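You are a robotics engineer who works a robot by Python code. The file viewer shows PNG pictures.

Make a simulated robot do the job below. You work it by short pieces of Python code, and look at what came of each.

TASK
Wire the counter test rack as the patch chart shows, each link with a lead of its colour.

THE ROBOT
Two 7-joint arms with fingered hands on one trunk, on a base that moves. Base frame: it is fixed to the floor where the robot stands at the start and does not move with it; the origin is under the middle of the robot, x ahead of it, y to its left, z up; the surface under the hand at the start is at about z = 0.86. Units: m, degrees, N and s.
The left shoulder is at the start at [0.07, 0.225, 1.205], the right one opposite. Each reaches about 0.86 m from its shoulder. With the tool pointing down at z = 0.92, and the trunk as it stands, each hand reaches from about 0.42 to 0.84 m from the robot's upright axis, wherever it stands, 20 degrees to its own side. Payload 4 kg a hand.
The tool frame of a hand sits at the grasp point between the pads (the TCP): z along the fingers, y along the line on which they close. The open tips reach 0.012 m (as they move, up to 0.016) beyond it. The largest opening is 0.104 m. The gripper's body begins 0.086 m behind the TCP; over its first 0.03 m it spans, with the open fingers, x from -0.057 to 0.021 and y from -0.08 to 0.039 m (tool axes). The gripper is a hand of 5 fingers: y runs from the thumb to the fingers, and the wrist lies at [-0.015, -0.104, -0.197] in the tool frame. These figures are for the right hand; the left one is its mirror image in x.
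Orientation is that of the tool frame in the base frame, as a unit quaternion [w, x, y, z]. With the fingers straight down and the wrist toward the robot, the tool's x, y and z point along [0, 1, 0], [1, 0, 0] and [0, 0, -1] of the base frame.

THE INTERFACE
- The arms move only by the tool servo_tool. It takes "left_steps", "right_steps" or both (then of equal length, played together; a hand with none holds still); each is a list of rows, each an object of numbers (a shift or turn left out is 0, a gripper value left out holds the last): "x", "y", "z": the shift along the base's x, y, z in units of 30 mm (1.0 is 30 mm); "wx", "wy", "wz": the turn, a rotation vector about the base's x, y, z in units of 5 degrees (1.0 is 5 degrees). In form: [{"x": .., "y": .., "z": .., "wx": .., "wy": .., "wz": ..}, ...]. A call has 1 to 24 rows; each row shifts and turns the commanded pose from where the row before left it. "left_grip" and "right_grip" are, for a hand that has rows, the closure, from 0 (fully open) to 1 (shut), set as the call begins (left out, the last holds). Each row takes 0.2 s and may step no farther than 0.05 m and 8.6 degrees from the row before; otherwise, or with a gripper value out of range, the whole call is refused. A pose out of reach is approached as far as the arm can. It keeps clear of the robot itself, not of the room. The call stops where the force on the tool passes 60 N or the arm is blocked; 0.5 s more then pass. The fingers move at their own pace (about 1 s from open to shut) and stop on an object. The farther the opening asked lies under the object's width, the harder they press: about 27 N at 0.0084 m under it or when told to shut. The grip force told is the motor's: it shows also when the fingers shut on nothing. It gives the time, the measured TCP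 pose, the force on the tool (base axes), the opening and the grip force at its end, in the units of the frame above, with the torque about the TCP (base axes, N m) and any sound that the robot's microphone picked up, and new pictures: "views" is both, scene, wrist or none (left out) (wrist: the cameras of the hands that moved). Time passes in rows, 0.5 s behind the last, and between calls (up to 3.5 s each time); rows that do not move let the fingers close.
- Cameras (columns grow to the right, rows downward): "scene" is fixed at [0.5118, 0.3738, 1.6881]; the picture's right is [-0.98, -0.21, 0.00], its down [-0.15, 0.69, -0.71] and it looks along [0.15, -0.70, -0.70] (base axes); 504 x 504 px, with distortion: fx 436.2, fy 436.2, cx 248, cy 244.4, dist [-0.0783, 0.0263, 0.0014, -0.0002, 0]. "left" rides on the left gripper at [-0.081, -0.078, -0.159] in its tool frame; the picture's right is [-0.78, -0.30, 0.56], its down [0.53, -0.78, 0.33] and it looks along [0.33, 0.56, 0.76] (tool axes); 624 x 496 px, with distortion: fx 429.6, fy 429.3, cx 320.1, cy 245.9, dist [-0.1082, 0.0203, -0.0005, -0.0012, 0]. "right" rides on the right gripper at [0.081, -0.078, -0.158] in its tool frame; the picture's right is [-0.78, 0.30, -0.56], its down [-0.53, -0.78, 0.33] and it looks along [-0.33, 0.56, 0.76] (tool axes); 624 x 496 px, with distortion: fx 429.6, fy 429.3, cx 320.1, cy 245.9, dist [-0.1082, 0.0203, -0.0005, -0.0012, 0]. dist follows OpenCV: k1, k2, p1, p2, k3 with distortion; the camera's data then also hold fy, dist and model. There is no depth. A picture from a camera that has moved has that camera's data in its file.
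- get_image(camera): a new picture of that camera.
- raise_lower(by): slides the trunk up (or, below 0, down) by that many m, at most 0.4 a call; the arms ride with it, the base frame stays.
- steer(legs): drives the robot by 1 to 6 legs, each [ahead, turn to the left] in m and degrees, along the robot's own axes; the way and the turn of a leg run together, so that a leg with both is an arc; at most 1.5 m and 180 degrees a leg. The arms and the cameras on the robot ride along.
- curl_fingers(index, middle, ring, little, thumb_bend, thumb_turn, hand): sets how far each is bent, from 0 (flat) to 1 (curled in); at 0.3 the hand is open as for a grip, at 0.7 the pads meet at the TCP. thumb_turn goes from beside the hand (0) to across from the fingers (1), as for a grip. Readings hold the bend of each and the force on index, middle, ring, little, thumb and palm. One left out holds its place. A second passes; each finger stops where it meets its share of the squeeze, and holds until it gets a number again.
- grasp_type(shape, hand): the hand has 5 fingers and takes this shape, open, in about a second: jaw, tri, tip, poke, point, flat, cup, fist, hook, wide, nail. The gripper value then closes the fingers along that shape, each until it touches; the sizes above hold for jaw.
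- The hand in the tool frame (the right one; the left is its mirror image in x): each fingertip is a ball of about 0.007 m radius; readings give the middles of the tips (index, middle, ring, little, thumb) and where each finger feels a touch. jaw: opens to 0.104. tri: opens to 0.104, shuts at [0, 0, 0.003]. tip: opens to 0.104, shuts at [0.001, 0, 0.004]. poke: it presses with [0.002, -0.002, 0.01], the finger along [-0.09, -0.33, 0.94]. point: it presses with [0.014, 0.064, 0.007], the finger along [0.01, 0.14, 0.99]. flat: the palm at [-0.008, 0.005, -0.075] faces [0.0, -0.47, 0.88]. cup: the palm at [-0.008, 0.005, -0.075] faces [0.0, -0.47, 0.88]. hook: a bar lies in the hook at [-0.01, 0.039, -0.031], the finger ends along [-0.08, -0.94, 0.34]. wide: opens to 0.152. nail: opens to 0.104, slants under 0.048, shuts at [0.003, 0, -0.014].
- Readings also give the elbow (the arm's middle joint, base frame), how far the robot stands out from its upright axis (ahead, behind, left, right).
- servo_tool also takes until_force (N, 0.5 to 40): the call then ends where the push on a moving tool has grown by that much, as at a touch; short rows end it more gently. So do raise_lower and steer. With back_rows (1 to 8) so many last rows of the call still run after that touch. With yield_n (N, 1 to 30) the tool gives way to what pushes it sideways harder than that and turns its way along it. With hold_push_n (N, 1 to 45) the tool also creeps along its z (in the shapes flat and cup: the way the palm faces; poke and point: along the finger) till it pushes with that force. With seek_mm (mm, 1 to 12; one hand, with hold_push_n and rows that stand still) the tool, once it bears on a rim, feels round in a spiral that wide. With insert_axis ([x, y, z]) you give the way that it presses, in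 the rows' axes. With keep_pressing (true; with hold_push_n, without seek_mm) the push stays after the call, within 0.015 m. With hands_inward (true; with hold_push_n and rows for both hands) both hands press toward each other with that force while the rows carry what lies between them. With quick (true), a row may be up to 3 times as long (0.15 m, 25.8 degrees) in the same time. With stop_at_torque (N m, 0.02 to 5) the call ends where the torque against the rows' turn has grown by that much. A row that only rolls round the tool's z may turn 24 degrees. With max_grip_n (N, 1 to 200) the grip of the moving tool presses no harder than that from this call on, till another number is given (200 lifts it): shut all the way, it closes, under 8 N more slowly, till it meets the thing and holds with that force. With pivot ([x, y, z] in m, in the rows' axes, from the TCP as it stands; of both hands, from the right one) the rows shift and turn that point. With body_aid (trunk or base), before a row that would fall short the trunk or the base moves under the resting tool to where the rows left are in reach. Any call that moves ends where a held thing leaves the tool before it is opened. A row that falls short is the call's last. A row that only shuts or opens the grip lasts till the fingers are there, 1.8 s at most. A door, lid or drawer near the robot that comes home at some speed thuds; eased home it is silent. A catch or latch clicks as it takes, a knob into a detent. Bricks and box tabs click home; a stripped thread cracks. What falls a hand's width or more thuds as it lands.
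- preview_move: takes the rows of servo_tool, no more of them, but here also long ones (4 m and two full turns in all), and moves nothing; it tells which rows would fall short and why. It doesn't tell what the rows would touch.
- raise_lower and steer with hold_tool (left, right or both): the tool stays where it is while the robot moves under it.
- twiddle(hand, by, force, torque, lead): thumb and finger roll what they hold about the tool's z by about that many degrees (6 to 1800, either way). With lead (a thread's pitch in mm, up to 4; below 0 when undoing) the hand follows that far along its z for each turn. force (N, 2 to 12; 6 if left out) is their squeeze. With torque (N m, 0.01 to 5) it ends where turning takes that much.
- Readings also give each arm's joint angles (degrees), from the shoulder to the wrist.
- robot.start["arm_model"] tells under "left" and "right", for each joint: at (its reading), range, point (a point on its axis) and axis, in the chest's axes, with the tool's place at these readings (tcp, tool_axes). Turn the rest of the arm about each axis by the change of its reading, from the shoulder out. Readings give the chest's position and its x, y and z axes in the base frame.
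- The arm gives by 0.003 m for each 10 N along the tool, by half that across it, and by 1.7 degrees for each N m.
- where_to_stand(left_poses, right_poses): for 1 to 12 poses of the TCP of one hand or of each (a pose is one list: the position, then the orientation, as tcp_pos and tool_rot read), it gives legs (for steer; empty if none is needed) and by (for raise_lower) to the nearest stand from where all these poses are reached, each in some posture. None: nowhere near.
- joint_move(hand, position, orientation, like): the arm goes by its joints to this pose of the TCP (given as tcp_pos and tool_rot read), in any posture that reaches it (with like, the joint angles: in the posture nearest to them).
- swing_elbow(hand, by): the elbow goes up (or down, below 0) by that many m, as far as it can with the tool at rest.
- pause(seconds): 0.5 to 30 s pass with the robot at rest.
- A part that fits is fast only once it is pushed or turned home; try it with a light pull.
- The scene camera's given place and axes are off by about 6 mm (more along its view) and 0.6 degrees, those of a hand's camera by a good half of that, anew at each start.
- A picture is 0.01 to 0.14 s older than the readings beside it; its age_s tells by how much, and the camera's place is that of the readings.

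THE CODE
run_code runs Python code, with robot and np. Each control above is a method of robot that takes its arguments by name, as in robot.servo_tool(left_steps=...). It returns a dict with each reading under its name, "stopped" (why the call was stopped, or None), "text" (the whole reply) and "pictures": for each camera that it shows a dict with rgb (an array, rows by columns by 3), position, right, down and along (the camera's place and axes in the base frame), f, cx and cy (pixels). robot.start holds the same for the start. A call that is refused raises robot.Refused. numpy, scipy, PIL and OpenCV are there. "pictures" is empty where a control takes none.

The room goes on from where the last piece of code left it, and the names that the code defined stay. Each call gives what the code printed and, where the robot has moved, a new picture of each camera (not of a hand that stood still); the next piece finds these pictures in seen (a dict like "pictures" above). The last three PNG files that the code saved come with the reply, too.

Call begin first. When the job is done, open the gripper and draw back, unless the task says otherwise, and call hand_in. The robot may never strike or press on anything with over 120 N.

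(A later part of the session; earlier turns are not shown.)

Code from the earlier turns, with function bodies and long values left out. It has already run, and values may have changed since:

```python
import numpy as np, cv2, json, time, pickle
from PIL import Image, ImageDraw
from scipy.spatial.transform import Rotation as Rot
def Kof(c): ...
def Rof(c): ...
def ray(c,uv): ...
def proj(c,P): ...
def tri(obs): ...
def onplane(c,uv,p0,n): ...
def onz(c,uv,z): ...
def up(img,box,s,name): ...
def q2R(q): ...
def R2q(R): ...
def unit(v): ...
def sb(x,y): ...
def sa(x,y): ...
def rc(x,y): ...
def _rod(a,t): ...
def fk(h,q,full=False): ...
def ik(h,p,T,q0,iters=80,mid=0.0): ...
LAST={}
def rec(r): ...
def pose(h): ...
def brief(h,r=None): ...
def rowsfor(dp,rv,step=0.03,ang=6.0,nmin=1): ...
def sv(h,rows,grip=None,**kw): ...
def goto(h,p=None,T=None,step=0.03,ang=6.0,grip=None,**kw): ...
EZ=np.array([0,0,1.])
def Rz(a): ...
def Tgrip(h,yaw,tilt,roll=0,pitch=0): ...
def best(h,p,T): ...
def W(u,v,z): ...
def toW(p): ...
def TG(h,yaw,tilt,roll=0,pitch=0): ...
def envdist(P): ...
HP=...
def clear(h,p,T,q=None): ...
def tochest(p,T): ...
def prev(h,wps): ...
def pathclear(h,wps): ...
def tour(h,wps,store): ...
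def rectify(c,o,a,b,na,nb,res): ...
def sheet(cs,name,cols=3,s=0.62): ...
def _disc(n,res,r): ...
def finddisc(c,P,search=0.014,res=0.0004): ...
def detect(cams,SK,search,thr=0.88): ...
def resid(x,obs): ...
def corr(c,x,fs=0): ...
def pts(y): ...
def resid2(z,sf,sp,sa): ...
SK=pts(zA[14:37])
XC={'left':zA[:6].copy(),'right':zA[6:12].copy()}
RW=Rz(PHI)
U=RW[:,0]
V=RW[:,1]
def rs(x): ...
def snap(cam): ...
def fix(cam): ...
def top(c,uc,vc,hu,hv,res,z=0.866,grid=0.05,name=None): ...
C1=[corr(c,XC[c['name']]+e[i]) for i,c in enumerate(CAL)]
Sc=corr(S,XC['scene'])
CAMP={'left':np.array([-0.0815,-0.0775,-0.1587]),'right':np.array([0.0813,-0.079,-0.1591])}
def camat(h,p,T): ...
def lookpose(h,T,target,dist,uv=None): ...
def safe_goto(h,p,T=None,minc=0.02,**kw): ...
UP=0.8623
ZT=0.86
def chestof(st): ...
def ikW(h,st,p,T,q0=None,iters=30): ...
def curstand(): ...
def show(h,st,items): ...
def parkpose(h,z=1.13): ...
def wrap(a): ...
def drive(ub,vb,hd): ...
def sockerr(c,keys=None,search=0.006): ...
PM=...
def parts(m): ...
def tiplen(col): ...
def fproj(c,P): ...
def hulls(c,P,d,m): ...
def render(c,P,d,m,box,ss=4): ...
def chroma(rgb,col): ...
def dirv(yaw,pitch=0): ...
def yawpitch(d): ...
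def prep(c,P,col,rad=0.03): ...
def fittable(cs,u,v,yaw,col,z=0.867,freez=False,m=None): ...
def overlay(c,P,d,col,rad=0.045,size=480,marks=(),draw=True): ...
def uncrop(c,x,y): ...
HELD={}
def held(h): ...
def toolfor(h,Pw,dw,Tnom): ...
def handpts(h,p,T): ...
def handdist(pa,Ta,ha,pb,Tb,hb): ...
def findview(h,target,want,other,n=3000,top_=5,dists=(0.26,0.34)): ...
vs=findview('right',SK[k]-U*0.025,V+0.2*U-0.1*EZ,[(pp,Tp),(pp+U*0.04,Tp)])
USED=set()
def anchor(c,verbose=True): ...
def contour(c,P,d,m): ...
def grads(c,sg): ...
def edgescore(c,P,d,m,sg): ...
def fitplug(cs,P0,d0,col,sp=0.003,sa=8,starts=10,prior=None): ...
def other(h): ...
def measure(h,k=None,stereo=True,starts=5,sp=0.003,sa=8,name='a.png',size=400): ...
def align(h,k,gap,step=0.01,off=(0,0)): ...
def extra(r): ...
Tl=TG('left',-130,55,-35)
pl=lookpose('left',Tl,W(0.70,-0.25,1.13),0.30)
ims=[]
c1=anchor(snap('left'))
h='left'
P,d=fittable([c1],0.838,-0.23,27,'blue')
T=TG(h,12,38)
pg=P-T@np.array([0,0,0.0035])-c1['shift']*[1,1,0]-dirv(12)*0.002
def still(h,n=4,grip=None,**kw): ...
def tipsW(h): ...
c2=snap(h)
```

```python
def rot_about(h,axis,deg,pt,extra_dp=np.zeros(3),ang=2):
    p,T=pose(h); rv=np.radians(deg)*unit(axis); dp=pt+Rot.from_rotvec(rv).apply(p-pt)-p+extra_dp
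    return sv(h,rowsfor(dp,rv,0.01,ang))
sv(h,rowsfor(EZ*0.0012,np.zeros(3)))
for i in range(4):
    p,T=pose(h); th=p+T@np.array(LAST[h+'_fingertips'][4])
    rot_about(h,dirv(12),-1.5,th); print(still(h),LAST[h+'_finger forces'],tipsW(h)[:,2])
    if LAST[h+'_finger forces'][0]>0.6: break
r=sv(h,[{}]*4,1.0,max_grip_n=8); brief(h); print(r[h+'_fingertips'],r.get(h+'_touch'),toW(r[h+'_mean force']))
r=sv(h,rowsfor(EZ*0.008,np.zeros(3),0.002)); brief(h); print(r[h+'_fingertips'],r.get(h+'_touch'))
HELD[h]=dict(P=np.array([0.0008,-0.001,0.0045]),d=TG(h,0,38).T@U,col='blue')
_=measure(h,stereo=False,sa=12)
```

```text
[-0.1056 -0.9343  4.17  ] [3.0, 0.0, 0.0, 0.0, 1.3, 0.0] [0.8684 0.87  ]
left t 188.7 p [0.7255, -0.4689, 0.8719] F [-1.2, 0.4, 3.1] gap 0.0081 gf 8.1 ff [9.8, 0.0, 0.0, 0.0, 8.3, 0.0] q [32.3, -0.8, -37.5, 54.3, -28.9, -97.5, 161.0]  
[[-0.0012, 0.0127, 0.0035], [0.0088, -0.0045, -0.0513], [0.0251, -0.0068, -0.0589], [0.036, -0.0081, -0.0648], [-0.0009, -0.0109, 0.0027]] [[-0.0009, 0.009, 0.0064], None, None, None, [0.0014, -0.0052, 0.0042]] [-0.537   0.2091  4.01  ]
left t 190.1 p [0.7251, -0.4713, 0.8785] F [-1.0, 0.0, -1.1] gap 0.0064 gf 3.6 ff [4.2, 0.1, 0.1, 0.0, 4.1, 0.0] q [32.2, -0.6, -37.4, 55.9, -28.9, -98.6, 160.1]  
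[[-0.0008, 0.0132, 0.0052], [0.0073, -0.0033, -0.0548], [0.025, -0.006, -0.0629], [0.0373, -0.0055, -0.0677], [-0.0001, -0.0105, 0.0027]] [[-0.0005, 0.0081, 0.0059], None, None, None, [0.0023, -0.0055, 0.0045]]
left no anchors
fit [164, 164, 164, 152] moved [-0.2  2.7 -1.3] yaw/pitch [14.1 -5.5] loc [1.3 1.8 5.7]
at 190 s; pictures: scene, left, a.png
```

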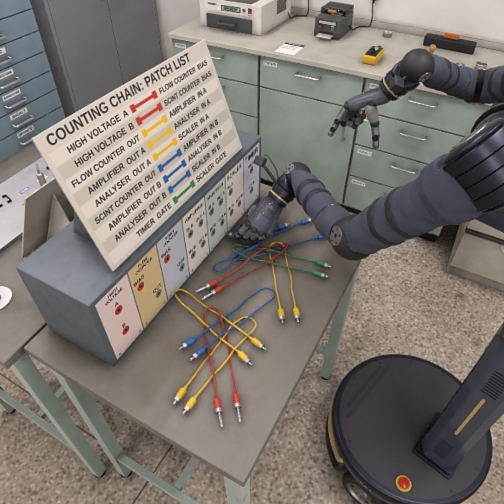

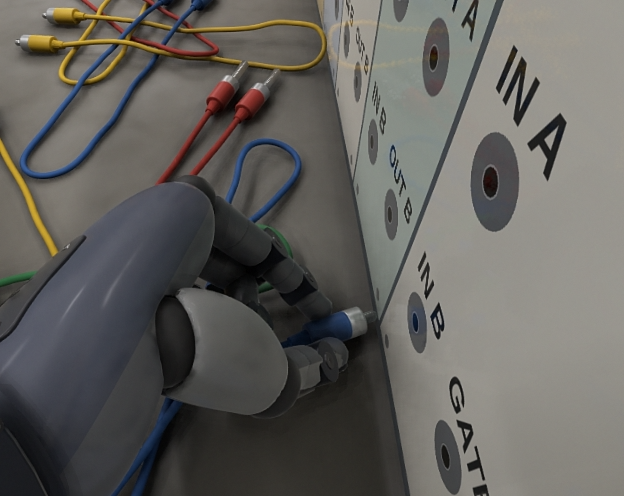

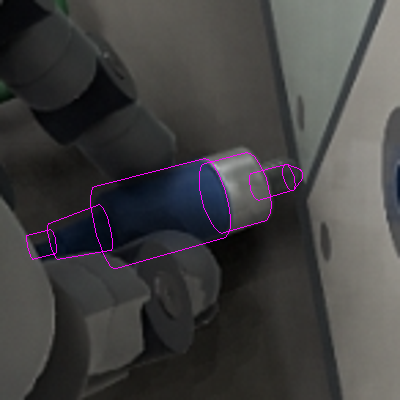

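```python
def place(h,u,v,yaw,tilt,opn=0.78):
    pp,Tp=toolfor(h,W(u,v,0.867+0.012),dirv(yaw),TG(h,yaw,tilt))
    safe_goto(h,pp,Tp,minc=0.01,step=0.01,ang=4)
    r=sv(h,rowsfor(-EZ*0.02,np.zeros(3),0.002),until_force=1.5); brief(h)
    sv(h,[{}],opn); HELD.pop(h,None)
    goto(h,pose(h)[0]+EZ*0.04,step=0.01)
goto(h,pose(h)[0]+W(-0.015,0,0.02),step=0.008)
place(h,0.808,-0.295,-15,38)
goto(h,pose(h)[0]+W(-0.02,0.03,0.02))
rec(robot.grasp_type(shape='nail',hand=h)); sv(h,[{}],0.76); print(LAST[h+'_fingertips'],LAST[h+'_finger_gap'])
c1=anchor(snap(h))
P,d=fittable([c1],0.808,-0.295,-15,'blue'); print(toW(P),yawpitch(d))
sheet([overlay(c1,P,d,'blue',0.04,400)],'a.png',1,1)
```

```text
left t 197.5 p [0.6794, -0.5216, 0.8732] F [-0.1, 0.0, 0.7] gap 0.0056 gf 3.9 ff [4.5, 0.0, 0.0, 0.1, 4.6, 0.0] q [23.5, 6.7, -50.1, 72.6, -32.9, -86.2, 151.6] STOP: stopped in row 8 (left hand): the force on the tool changed by as much as was asked; the commanded pose now lies on the row's line, as far along as the tool got
[[-0.0023, 0.0179, -0.0144], [0.0097, -0.0047, -0.0476], [0.0241, -0.0061, -0.0553], [0.0368, -0.0079, -0.0617], [-0.0029, -0.0212, -0.0157]] 0.0244
left anchors 11 rms 0.05 shift mm [ 0.3423  1.7434 -0.1231]
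[ 0.8064 -0.3071  0.867 ] (-40.398649994873985, 0.0)
at 205 s; pictures: scene, left, a.png
```

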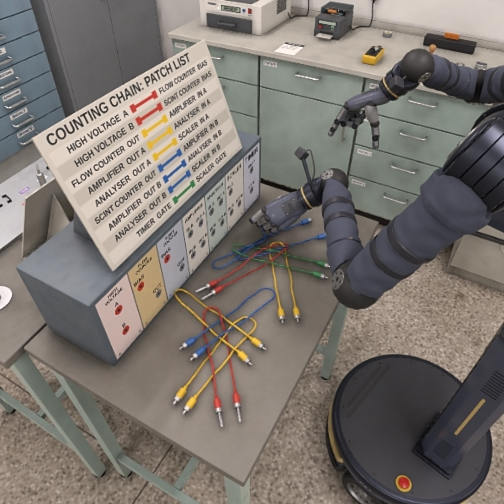

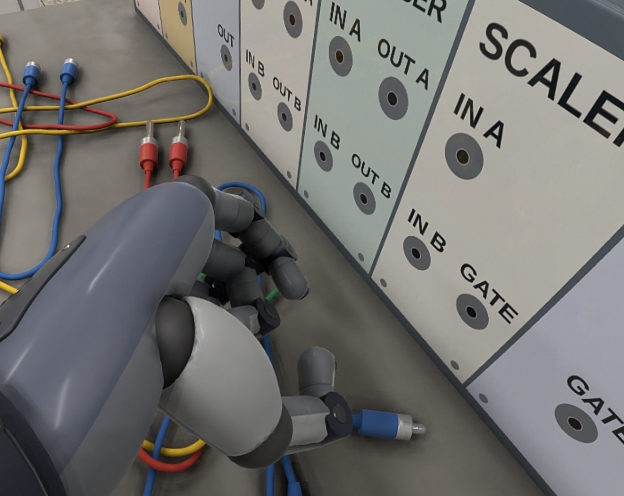

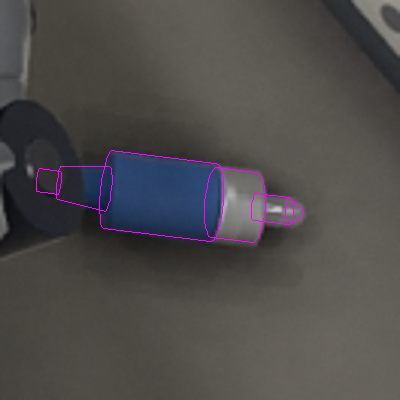

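```python
yaw=yawpitch(d)[0]; T=TG(h,yaw,25); pc=np.array([-0.0025,-0.001,-0.0145])
pg=P-T@pc-c1['shift']*[1,1,0]
print(clear(h,pg,T))
safe_goto(h,pg+EZ*0.04,T,minc=0.01); goto(h,pg+EZ*0.012,T,step=0.01)
r=sv(h,rowsfor(-EZ*0.02,np.zeros(3),0.002),until_force=2.0); brief(h); print(tipsW(h),r.get(h+'_touch'))
c2=snap(h)
r=sv(h,[{}]*5,1.0,max_grip_n=200); brief(h); print(r[h+'_fingertips'],r.get(h+'_touch'),toW(r[h+'_mean force']))
c3=snap(h)
r=sv(h,rowsfor(EZ*0.008,np.zeros(3),0.002)); brief(h); print(r[h+'_fingertips'],r.get(h+'_touch'))
HELD[h]=dict(P=pc+[0,0,0.002],d=TG(h,0,25).T@U,col='blue')
ims=measure(h,stereo=False,sa=12,name=None)
sheet([overlay(c2,P-c1['shift'],d,'blue',0.05,400),overlay(c3,P-c1['shift'],d,'blue',0.05,400)]+ims,'a.png',3,1)
```

```text
[0.0058 0.0391 0.0947]
left t 211.4 p [0.679, -0.5376, 0.8544] F [0.4, -0.6, -0.4] gap 0.0252 gf 0.0 ff [0.0, 0.1, 0.0, 0.0, 0.9, 0.0] q [27.2, 11.9, -50.7, 74.9, -15.5, -77.8, 122.7] STOP: stopped in row 8 (left hand): the force on the tool changed by as much as was asked; the commanded pose now lies on the row's line, as far along as the tool got
[[ 0.817  -0.293   0.8679]
 [ 0.7922 -0.3228  0.8689]] [None, None, None, None, [0.002, -0.0227, -0.0078]]
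left t 213.9 p [0.6792, -0.5377, 0.8544] F [0.4, -0.3, 1.4] gap 0.0075 gf 11.9 ff [11.2, 0.0, 0.1, 0.0, 11.1, 0.0] q [27.2, 11.9, -50.7, 74.8, -15.6, -77.8, 122.7]  
[[-0.0043, 0.01, -0.0139], [0.0095, -0.0036, -0.0577], [0.0251, -0.006, -0.065], [0.0355, -0.0069, -0.0697], [-0.0017, -0.0123, -0.0148]] [[-0.0029, 0.0054, -0.014], None, None, None, [-0.002, -0.0078, -0.0135]] [0.0095 0.003  0.86  ]
left t 215.3 p [0.6787, -0.5367, 0.8611] F [-0.3, -0.3, -0.8] gap 0.0075 gf 12.7 ff [10.9, 0.1, 0.0, 0.0, 10.8, 0.0] q [27.2, 12.2, -50.4, 76.5, -15.3, -79.0, 121.9]  
[[-0.0043, 0.01, -0.0139], [0.0094, -0.0026, -0.059], [0.025, -0.0038, -0.0655], [0.0376, -0.0043, -0.0697], [-0.0017, -0.0123, -0.0148]] [[-0.0033, 0.0057, -0.0134], None, None, None, [-0.0019, -0.0077, -0.0137]]
left anchors 4 rms 0.04 shift mm [ 1.5126  1.1492 -0.3346]
fit [246, 246, 246, 246] moved [-2.3 -1.1  2. ] yaw/pitch [-45.1   1.1] loc [ -2.4  -3.3 -14.7]
at 215 s; pictures: scene, left, a.png
```

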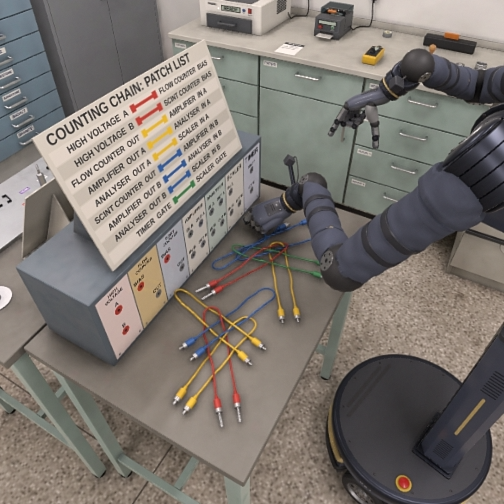

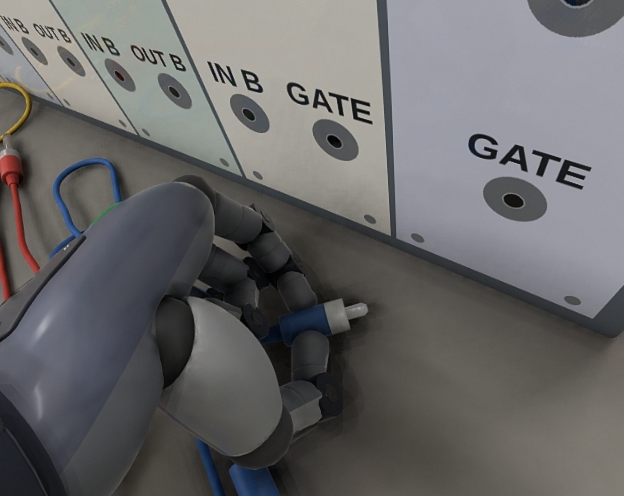

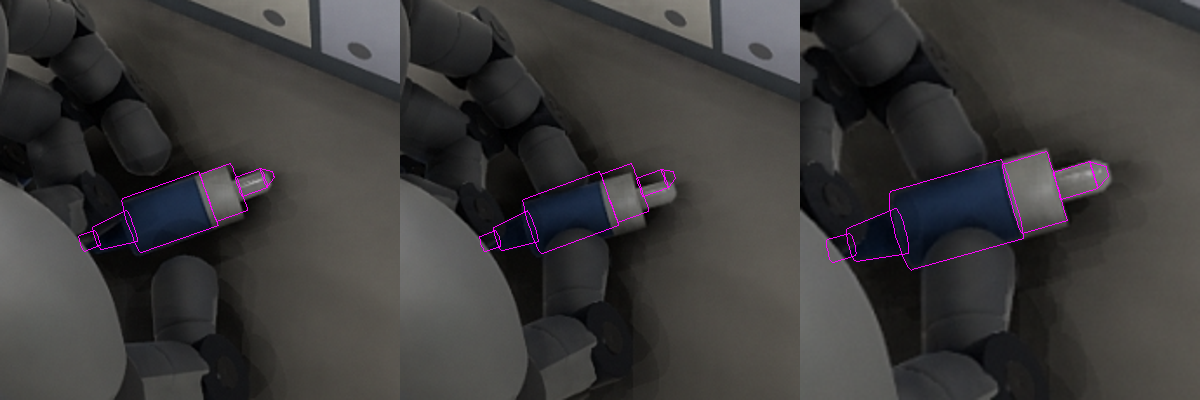

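```python
HP[0,3]=0.02
k='CINB'
goto(h,pose(h)[0]+W(-0.01,0,0.03),step=0.01)
pp,Tp=toolfor(h,SK[k]-U*(0.027+0.02),U,TG(h,0,25,25)); print(clear(h,pp+U*0.029,Tp))
safe_goto(h,pp,Tp,step=0.015,ang=5,minc=0.015); brief(h)
pv,Tv=vs[0]; pv=pv+W(0,-0.06,0); print(handdist(pv,Tv,'right',pp,Tp,'left'))
safe_goto('right',pv+W(-0.04,-0.1,0.1),Tv); safe_goto('right',pv,Tv); sv('right',[{}],0.86)
_=measure(h,k)
```

```text
[0.054  0.0139 0.0011]
left t 221.4 p [0.7068, -0.4868, 0.9099] F [0.0, -0.9, 0.4] gap 0.0076 gf 11.9 ff [10.9, 0.0, 0.1, 0.0, 10.7, 0.0] q [26.8, 7.0, -25.9, 80.5, -5.0, -98.2, 141.9]  
0.12776717375811153
left anchors 6 rms 0.18 shift mm [-0.1784 -0.0627 -0.2862]
right anchors 5 rms 0.12 shift mm [0.7657 0.1783 1.405 ]
fit [339, 339, 339, 339] moved [-0.7  0.9 -1.6] yaw/pitch [-0.5  0.4] loc [ -1.5  -1.7 -14. ] TIP-socket [-20.    1.8  -1.9]
at 228 s; pictures: scene, right, left, a.png
```

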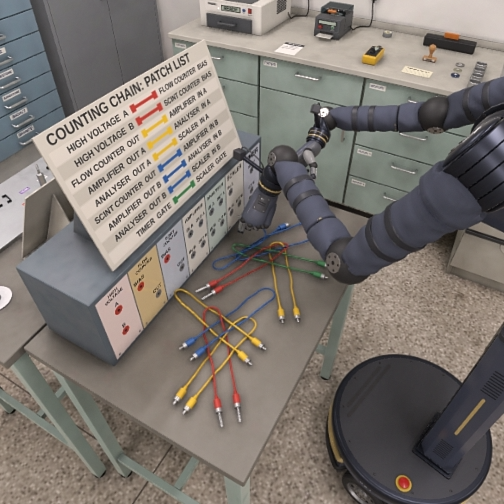

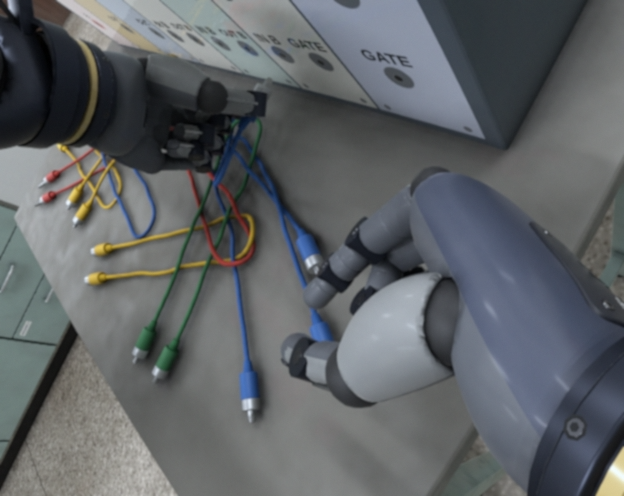

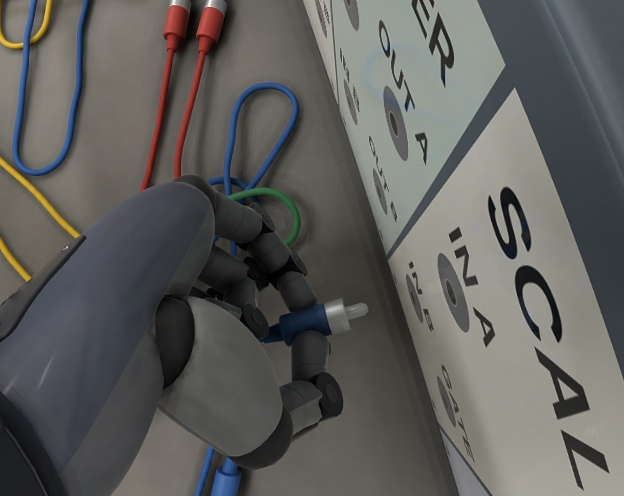

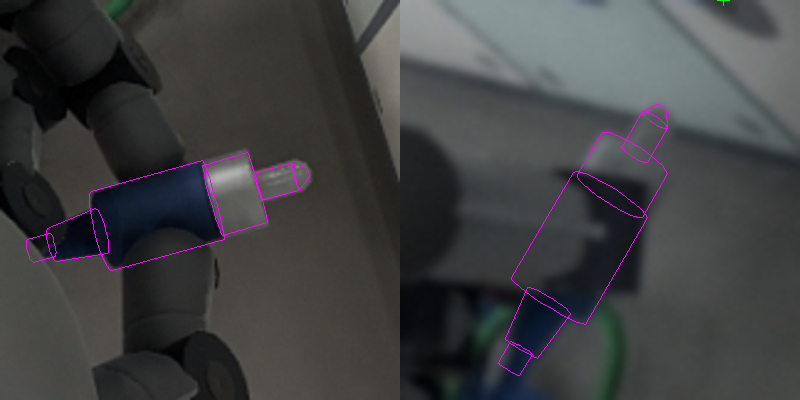

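```python
print(toW(tri([(C1[0],(222,88)),(C1[9],(335,44)),(Sc,sa(372,963))])[0]))
print(toW(tri([(C1[1],(386,44)),(C1[17],(294,41)),(Sc,sa(886,472))])[0]))
R0=corr(dict(robot.start['pictures']['right']),XC['right'])
print(toW(tri([(R0,(597,15)),(Sc,sa(738,38))])[0]))
print(toW(tri([(C1[1],(442,118)),(C1[17],(405,118)),(Sc,sa(964,428))])[0]),toW(tri([(C1[0],(162,157)),(C1[9],(219,117))])[0]))
cl=HELD[h]['cs'][0]; print('cam',toW(cl['position']))
cs_=snap('scene'); uv=proj(cs_,cl['position'])[0]; print(uv,np.linalg.norm(cs_['position']-cl['position']))
ims=[]
for c_,pos in ((cs_,cl['position']),(Sc,corr(dict(robot.start['pictures']['left']),XC['left'])['position'])):
    im=Image.fromarray(rectify(c_,pos,c_['right'],c_['down'],500,500,0.0004)); D=ImageDraw.Draw(im); D.ellipse([200,200,300,300],outline=(0,255,0)); ims.append(np.array(im))
sheet(ims,'a.png',2,1)
```

```text
[0.8793 0.1581 1.0743]
[ 0.878  -0.3393  1.076 ]
[ 0.9714 -0.3391  1.3402]
[ 0.8629 -0.4217  1.0693] [0.8646 0.2426 1.0706]
cam [ 0.8366 -0.2484  1.107 ]
[237.0729 158.389 ] 1.0694190062950335
at 228 s; pictures: a.png
```

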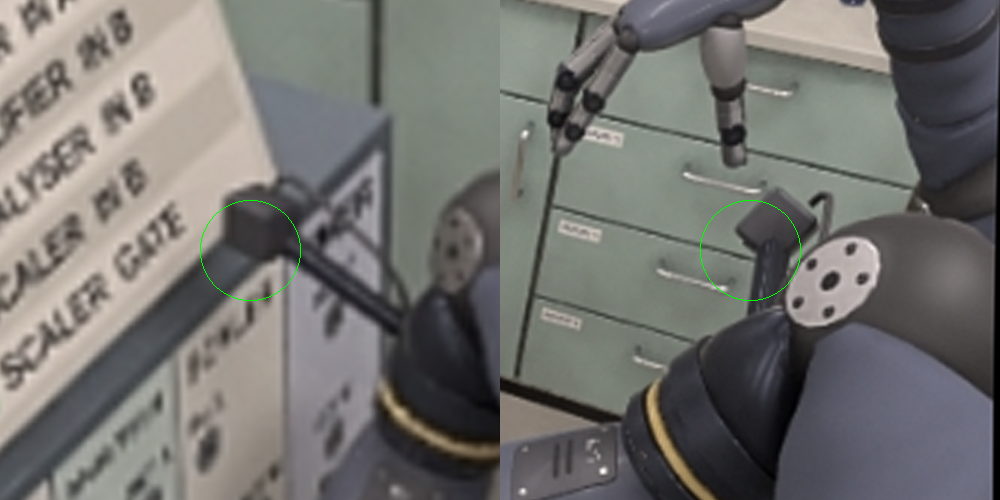

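```python
lib15=r'''
def envdist(P):
    P=np.atleast_2d(P)@RW
    def box(lo,hi,Q): 
        d=np.maximum(np.array(lo)-Q,Q-np.array(hi)); return np.linalg.norm(np.maximum(d,0),axis=1)+np.minimum(d.max(1),0)
    dt=box([0.5,-0.49,0.7],[1.2,0.32,ZT],P)
    dr=box([UP,-0.423,0.8],[1.1,0.244,1.07],P)
    e=unit([0.093,0,0.264]);n=np.array([e[2],0,-e[0]]);Q=P-np.array([0.8785,0,1.075])
    dc=box([0,-0.34,0],[0.02,0.16,0.282],np.c_[Q@n,Q[:,1],Q@e])
    return np.c_[dt,dr,dc]
HP[0]=[0.085,-0.085,-0.168,0.018]
def rot_about(h,axis,deg,pt,extra_dp=np.zeros(3),ang=2):
    p,T=pose(h); rv=np.radians(deg)*unit(axis); dp=pt+Rot.from_rotvec(rv).apply(p-pt)-p+extra_dp
    return sv(h,rowsfor(dp,rv,0.01,ang))
def still(h,n=4,grip=None,**kw):
    r=sv(h,[{}]*n,grip,**kw); return toW(r[h+'_mean force'])
def tipsW(h):
    p,T=pose(h); return toW(p+np.array(LAST[h+'_fingertips'])[[0,4]]@T.T)
def shift(h,du,dv,dz,step=0.01,**kw): return sv(h,rowsfor(W(du,dv,dz),np.zeros(3),step),**kw)
def creep(h,n,step,fmax,fl=3.0):
    p0=pose(h)[0]
    for i in range(n):
        r=sv(h,rowsfor(U*step,np.zeros(3))+[{}]*5); F=toW(r[h+'_mean force']); ff=r[h+'_finger forces']
        print('%.1f'%((i+1)*step*1000),np.round(toW(pose(h)[0]-p0)*1000,1),np.round(F,1),ff[0],ff[4],r[h+'_finger_gap'],r['stopped'] or ''); extra(r)
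        if r['stopped'] or -F[0]>fmax or np.hypot(F[1],F[2])>fl: break
    return F
'''
open('lib15.py','w').write(lib15); exec(lib15)
PM['s']['lp']=0.010
align(h,k,0.004); print(clear(h,*pose(h)))
ims=measure(h,k,name=None)
align(h,k,0.0015)
ims+=measure(h,k,name=None)
sheet(ims,'a.png',4,0.75)
```

```text
[0.0567 0.0311 0.0225]
left no anchors
right anchors 4 rms 0.34 shift mm [-0.8342 -1.5707  2.8253]
fit [360, 360, 360, 360] moved [-0.  -0.5 -0.1] yaw/pitch [-0.  -1.5] loc [ -1.3  -2.1 -13.8] TIP-socket [-4.6 -1.4  0.1]
left no anchors
right anchors 3 rms 0.41 shift mm [-0.4745 -0.6612  1.7755]
fit [335, 334, 334, 334] moved [1.  0.6 0.6] yaw/pitch [-0.   0.1] loc [ -2.6  -2.  -14. ] TIP-socket [ 0.4 -0.   0.7]
at 230 s; pictures: scene, left, a.png
```

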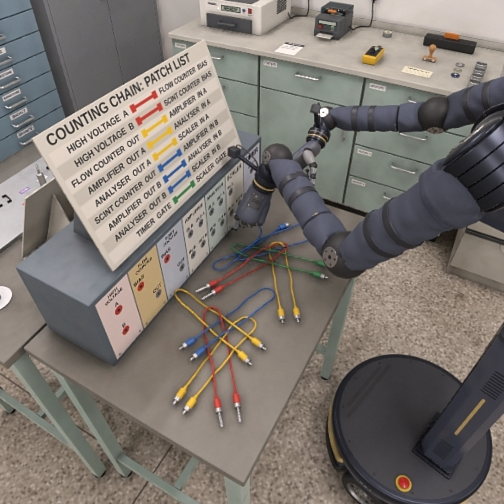

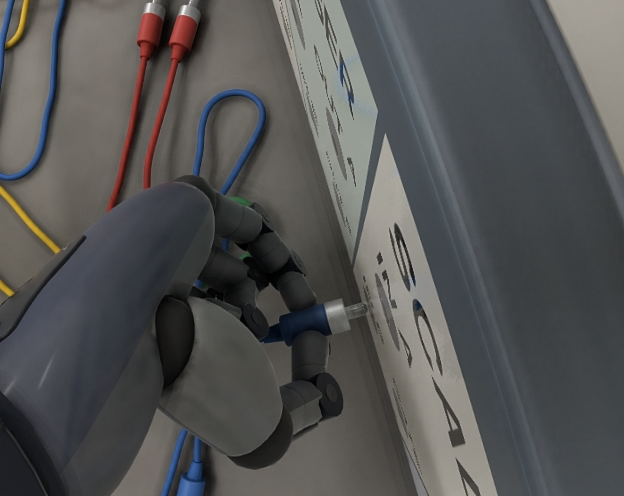

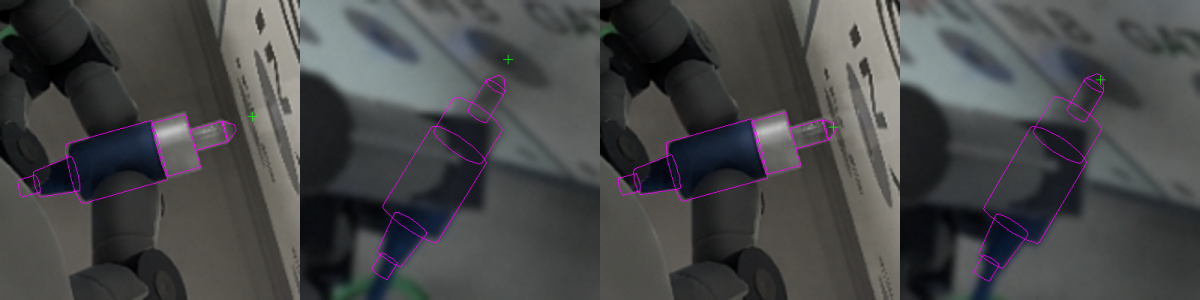

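```python
print(still(h,6))
F=creep(h,14,0.0006,3.0)
cl=snap('left'); cr=snap('right'); P,d=held(h)
sheet([overlay(cl,P,d,'blue',0.03,450,draw=False),overlay(cr,P,d,'blue',0.03,450,draw=False)],'a.png',2,1)
```

```text
[ 0.182  -0.0792 -0.08  ]
0.6 [0. 0. 0.] [ 0.1 -0.  -0.2] 10.7 10.5 0.0076 
1.2 [ 0.9  1.8 -1. ] [-0.1 -0.4  0. ] 10.8 10.6 0.0076 
1.8 [ 0.9  1.8 -1. ] [0.  0.  0.1] 10.8 10.6 0.0076 
2.4 [2.9 0.3 0.2] [-1.2 -0.8  0.4] 11.1 12.2 0.0076 
3.0 [3.  0.3 0.2] [-1.9 -1.1  0.2] 11.2 12.3 0.0076 
3.6 [ 2.9  0.6 -1.2] [-1.7 -1.   0.1] 18.4 20.1 0.0069 
4.2 [ 2.9  0.5 -1.3] [-2.4 -1.5  0. ] 23.0 24.3 0.0064 
4.8 [ 3.4  0.6 -1.3] [-3.6 -1.4  0.1] 23.2 24.3 0.0064
at 242 s; pictures: scene, a.png
```

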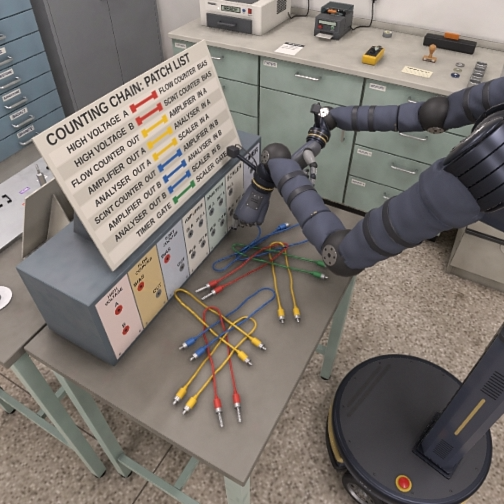

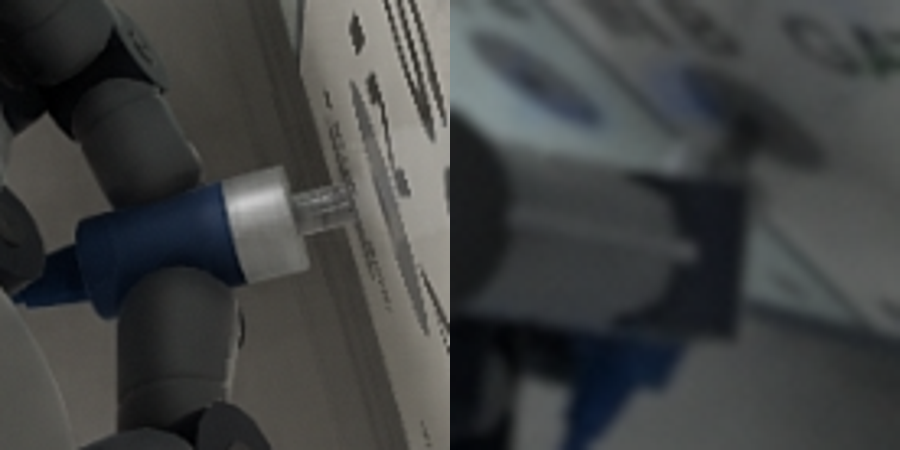

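```python
def creep(h,n,step,fmax,fl=4.0,gain=0.0003):
    p0=pose(h)[0];F=toW(LAST.get(h+'_mean force',[0,0,0]))
    for i in range(n):
        lat=np.clip(np.sign(F[1:])*np.maximum(np.abs(F[1:])-0.4,0)*gain,-0.0006,0.0006)
        r=sv(h,rowsfor(W(step,*lat),np.zeros(3))+[{}]*4); F=toW(r.get(h+'_mean force',r[h+'_force'])); ff=r[h+'_finger forces']
        print('%.1f'%((i+1)*step*1000),np.round(toW(pose(h)[0]-p0)*1000,1),np.round(F,1),ff[0],ff[4],r[h+'_finger_gap'],r['stopped'] or ''); extra(r)
        if r['stopped'] or -F[0]>fmax or np.hypot(F[1],F[2])>fl: break
    return F
F=creep(h,14,0.0007,9.0)
cl=snap('left'); cr=snap('right'); P,d=held(h)
sheet([overlay(cl,P,d,'blue',0.03,450,draw=False),overlay(cr,P,d,'blue',0.03,450,draw=False)],'a.png',2,1)
```

```text
0.7 [ 2.1 -1.1  1.7] [-4.3 -1.3 -0.2] 23.8 24.2 0.0064 
1.4 [ 2.1 -1.1  1.7] [-4.2 -1.2 -0.4] 23.8 24.2 0.0064 
2.1 [ 2.4 -1.2  1.5] [-4.8 -0.7 -0.1] 24.0 24.0 0.0064 
2.8 [1.2 0.8 0.4] [-5.6 -1.1 -0.1] 24.1 24.3 0.0064 
3.5 [1.3 0.4 0.7] [-5.5 -0.4 -0.7] 24.7 24.3 0.0063 
4.2 [1.7 0.6 0.4] [-6.3 -1.  -0.2] 24.7 24.5 0.0063 
4.9 [ 2.7 -1.3  1.3] [-7.4 -0.5 -0.5] 24.9 24.4 0.0063 
5.6 [ 3.2 -0.7 -0.1] [-8.5 -0.5 -0.1] 24.7 24.9 0.0063 
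6.3 [ 3.4 -0.5  0.1] [-9.1 -0.7 -0.8] 24.9 25.5 0.0063
at 252 s; pictures: scene, left, a.png
```

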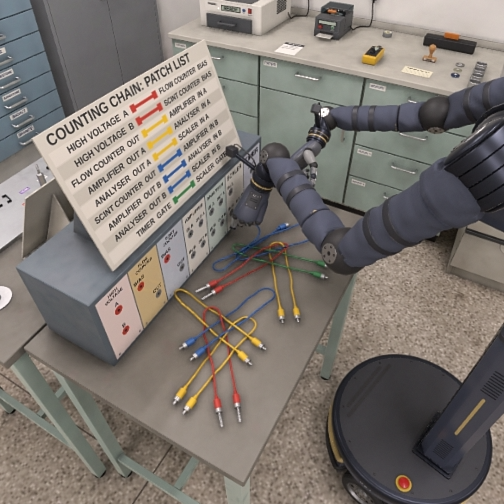

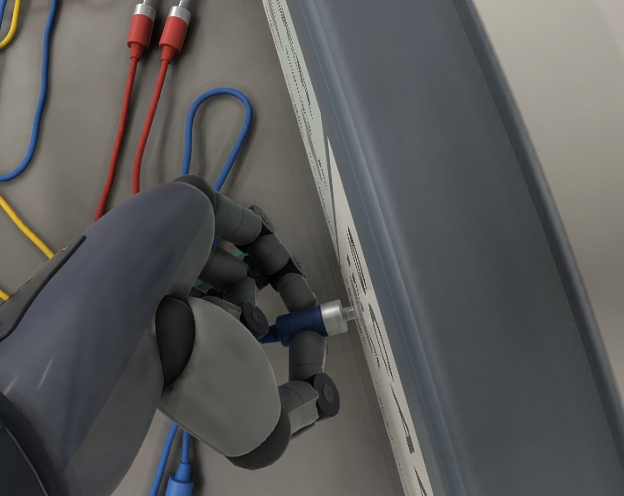

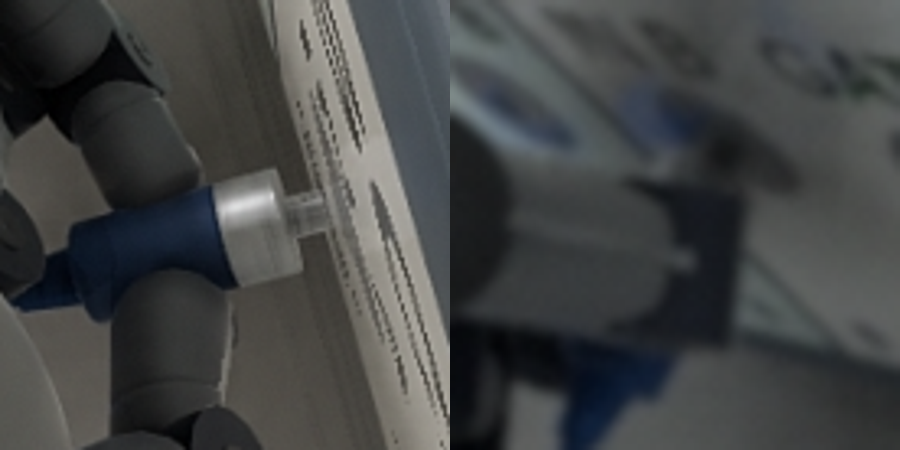

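```python
F=creep(h,14,0.0007,16.0)
cl=snap('left'); cr=snap('right'); P,d=held(h)
sheet([overlay(cl,P,d,'blue',0.03,450,draw=False),overlay(cr,P,d,'blue',0.03,450,draw=False)],'a.png',2,1)
```

```text
0.7 [ 1.1 -0.2 -0.1] [-10.5  -0.3  -0.8] 25.3 25.3 0.0063 
1.4 [ 1.4  0.  -0.4] [-11.   -0.8  -0.1] 24.9 26.0 0.0064 
2.1 [ 1.6 -0.1 -0.2] [-12.1  -0.3  -0.8] 25.3 25.8 0.0064 
2.8 [ 1.6 -0.2 -0.2] [-12.   -0.5  -0.9] 25.0 25.6 0.0064 
3.5 [ 2.6 -1.4  0.9] [-10.1  -1.4   0.4] 24.2 26.1 0.0064 
  | heard: snap
4.2 [ 4.2 -0.8  1. ] [-10.2  -1.3   0. ] 24.2 26.1 0.0064 
4.9 [ 4.2 -0.8  1. ] [-10.2  -1.5  -0.2] 24.2 26.2 0.0064 
5.6 [ 4.5 -0.9  1. ] [-12.5  -0.3   0.6] 24.8 26.0 0.0065 
6.3 [ 4.5 -0.9  1. ] [-12.8  -0.1   0.6] 24.8 26.0 0.0065 
7.0 [ 4.7 -0.8  1. ] [-14.1  -0.9   0.5] 25.0 26.5 0.0065 
7.7 [ 4.8 -1.   1. ] [-14.7  -0.3   0.8] 25.6 26.2 0.0069 
8.4 [ 5.2 -0.5  1.2] [-16.1  -0.4   0.6] 25.5 26.8 0.0069
at 265 s; pictures: scene, left, a.png
```

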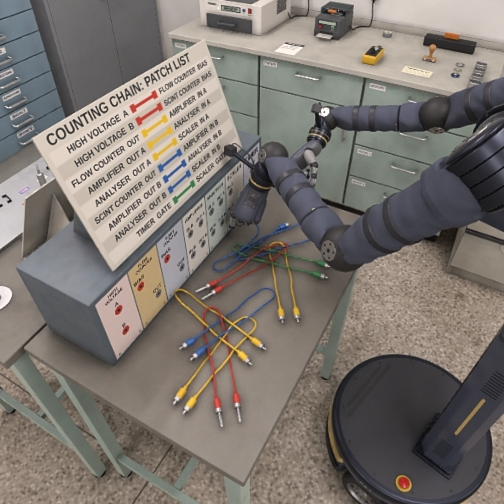

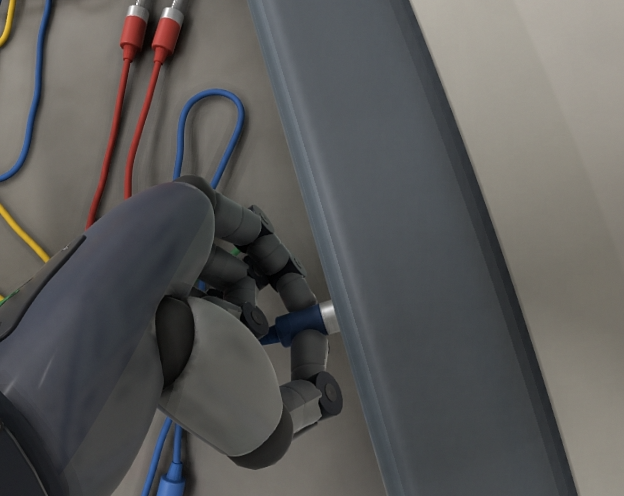

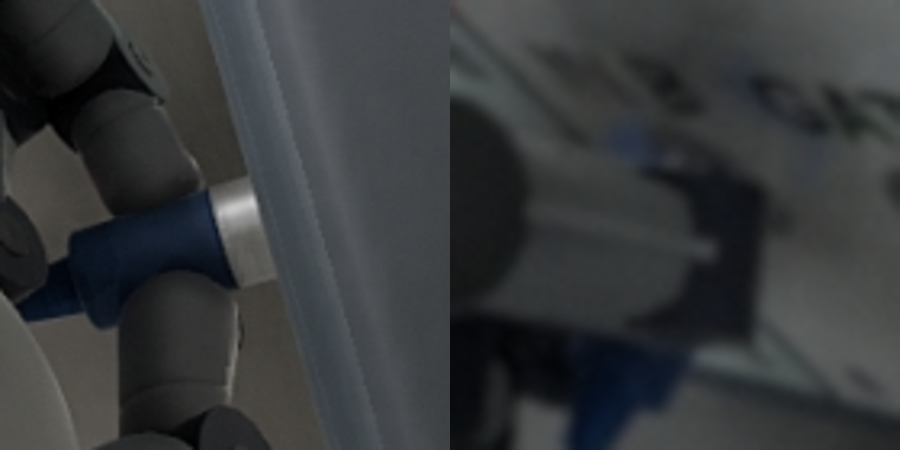

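```python
def unload(h,target=0.0,n=8):
    F=toW(LAST.get(h+'_mean force',LAST[h+'_force']))
    for i in range(n):
        e=F-[target,0,0]
        if abs(e[0])<0.8 and np.hypot(e[1],e[2])<1.2: break
        dp=np.clip(e*[0.0005,0.0003,0.0003],-0.005,0.005)
        r=sv(h,rowsfor(W(*dp),np.zeros(3),0.003)+[{}]*4); F=toW(r.get(h+'_mean force',r[h+'_force'])); print('unload',np.round(dp*1000,1),np.round(F,1),r['stopped'] or ''); extra(r)
        if r['stopped']: break
    return F
unload(h,0); unload(h,2.5,3); unload(h,0)
sv(h,[{}],0.78); brief(h)
p,T=pose(h); goto(h,p+W(-0.035,0,0.035),step=0.01); goto(h,p+W(-0.07,0,0.04)); sv(h,[{}])
USED.add(k)
cl=anchor(snap('left')); cr=anchor(snap('right'))
P,d,sc=fitplug([cl,cr],SK[k]-U*0.018,U,'blue',starts=4); print(toW(P-SK[k])*1000,yawpitch(d),sc)
sheet([overlay(cl,P,d,'blue',0.03,450),overlay(cr,P,d,'blue',0.03,450),overlay(cl,P,d,'blue',0.03,450,draw=False)],'a.png',3,0.85)
```

```text
unload [-5.  -0.1  0.2] [-7.3  0.7  0.1] 
unload [-3.7  0.2  0. ] [-2.2  0.1  0.2] 
unload [-1.1  0.   0.1] [-1.3 -0.1  0.8] 
unload [-0.6 -0.   0.3] [0.3 0.6 0.5] 
unload [-1.1  0.2  0.2] [3.2 0.3 0.8] 
unload [1.6 0.1 0.2] [ 0.8  0.4 -0.3] 
left t 274.3 p [0.732, -0.4978, 0.9123] F [-0.2, 0.2, -0.8] gap 0.0237 gf 0.1 ff [0.0, 0.0, 0.1, 0.1, 0.1, 0.0] q [30.6, 5.7, -24.8, 74.0, -5.7, -94.9, 141.3]  
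left anchors 6 rms 0.06 shift mm [-0.4121 -1.1124 -0.477 ]
right anchors 5 rms 0.12 shift mm [-0.4204  0.9343  0.8241]
[-18.3275  -1.2518  -0.6611] (0.34954139081321256, 4.121148719771095) [304, 304, 304, 304]
at 277 s; pictures: scene, left, a.png
```

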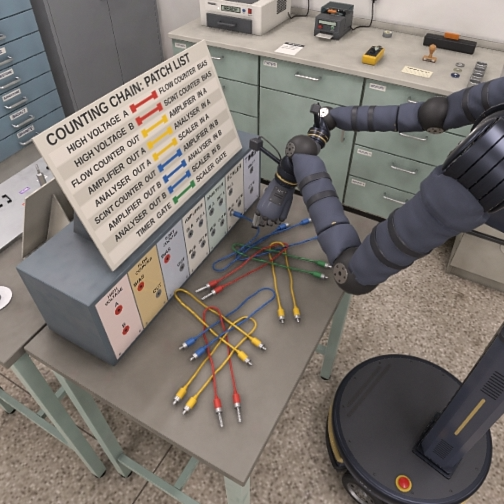

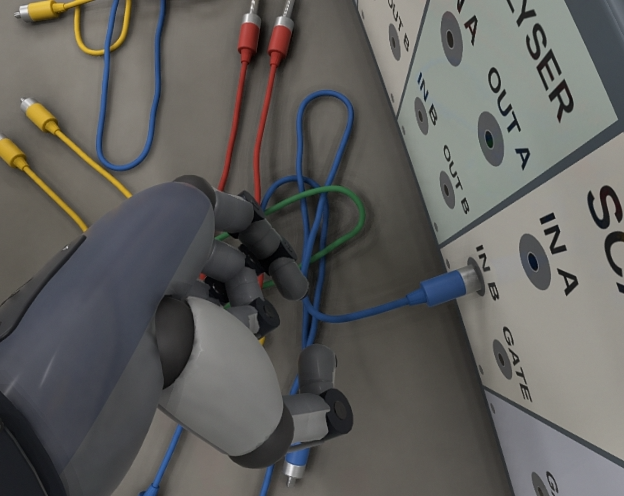

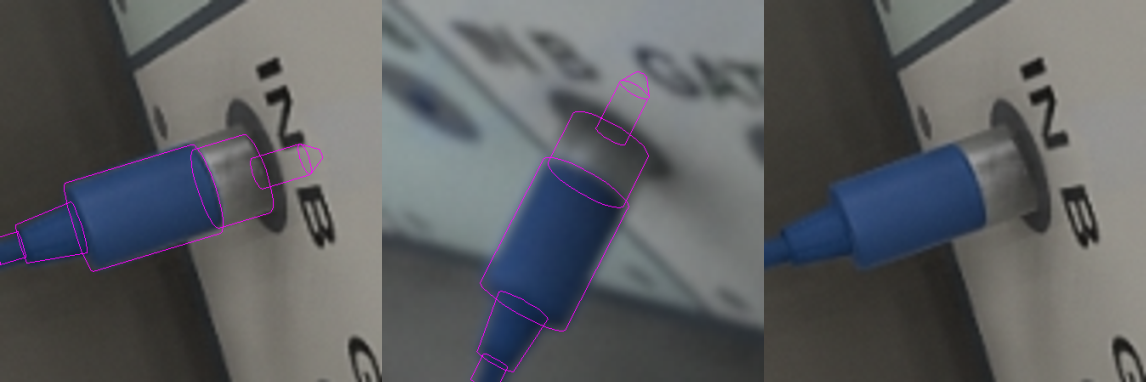

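```python
res=0.0004; NA,NB=1700,540; PC=W(UP,-0.09,0.965)
poly=np.array([(0,300),(130,180),(190,165),(230,190),(315,215),(315,260),(285,275),(295,340),(310,385),(395,440),(395,496),(0,496)],np.int32)
acc=np.zeros((NB,NA));ws=np.zeros((NB,NA))
ii,jj=np.meshgrid((np.arange(NA)-(NA-1)/2)*res,(np.arange(NB)-(NB-1)/2)*res); PP=PC-ii[...,None]*V-jj[...,None]*EZ
for c in C1:
    m=np.full((496,624,3),255,np.uint8); pl_=poly if c['name']=='left' else poly*[-1,1]+[632,0]
    cv2.fillPoly(m,[pl_.astype(np.int32)],(0,0,0))
    mk=rectify(dict(c,rgb=m),PC,-V,-EZ,NA,NB,res)[...,0]>250
    mk=cv2.erode(mk.astype(np.uint8),np.ones((5,5)))
    g=rectify(c,PC,-V,-EZ,NA,NB,res)[...,1].astype(np.float32)
    bg=cv2.GaussianBlur(g*mk,(0,0),40)/(cv2.GaussianBlur(mk.astype(np.float32),(0,0),40)+1e-4)
    dv=c['position']-PP; ds=np.linalg.norm(dv,axis=2); cs_=np.abs(dv@U)/ds
    w=mk*np.minimum(cv2.distanceTransform(mk,cv2.DIST_L2,3)/30,1)*(cs_/ds)**4*(6 if c['name']=='left' else 1)
    acc+=w*g/(bg+1);ws+=w
MOS=(acc/(ws+1e-9)).astype(np.float32)
Image.fromarray(np.clip(MOS*180,0,255).astype(np.uint8)).resize((1275,405)).save('a.png')
np.save('mos.npy',MOS)
```

```text
at 277 s; pictures: a.png
```

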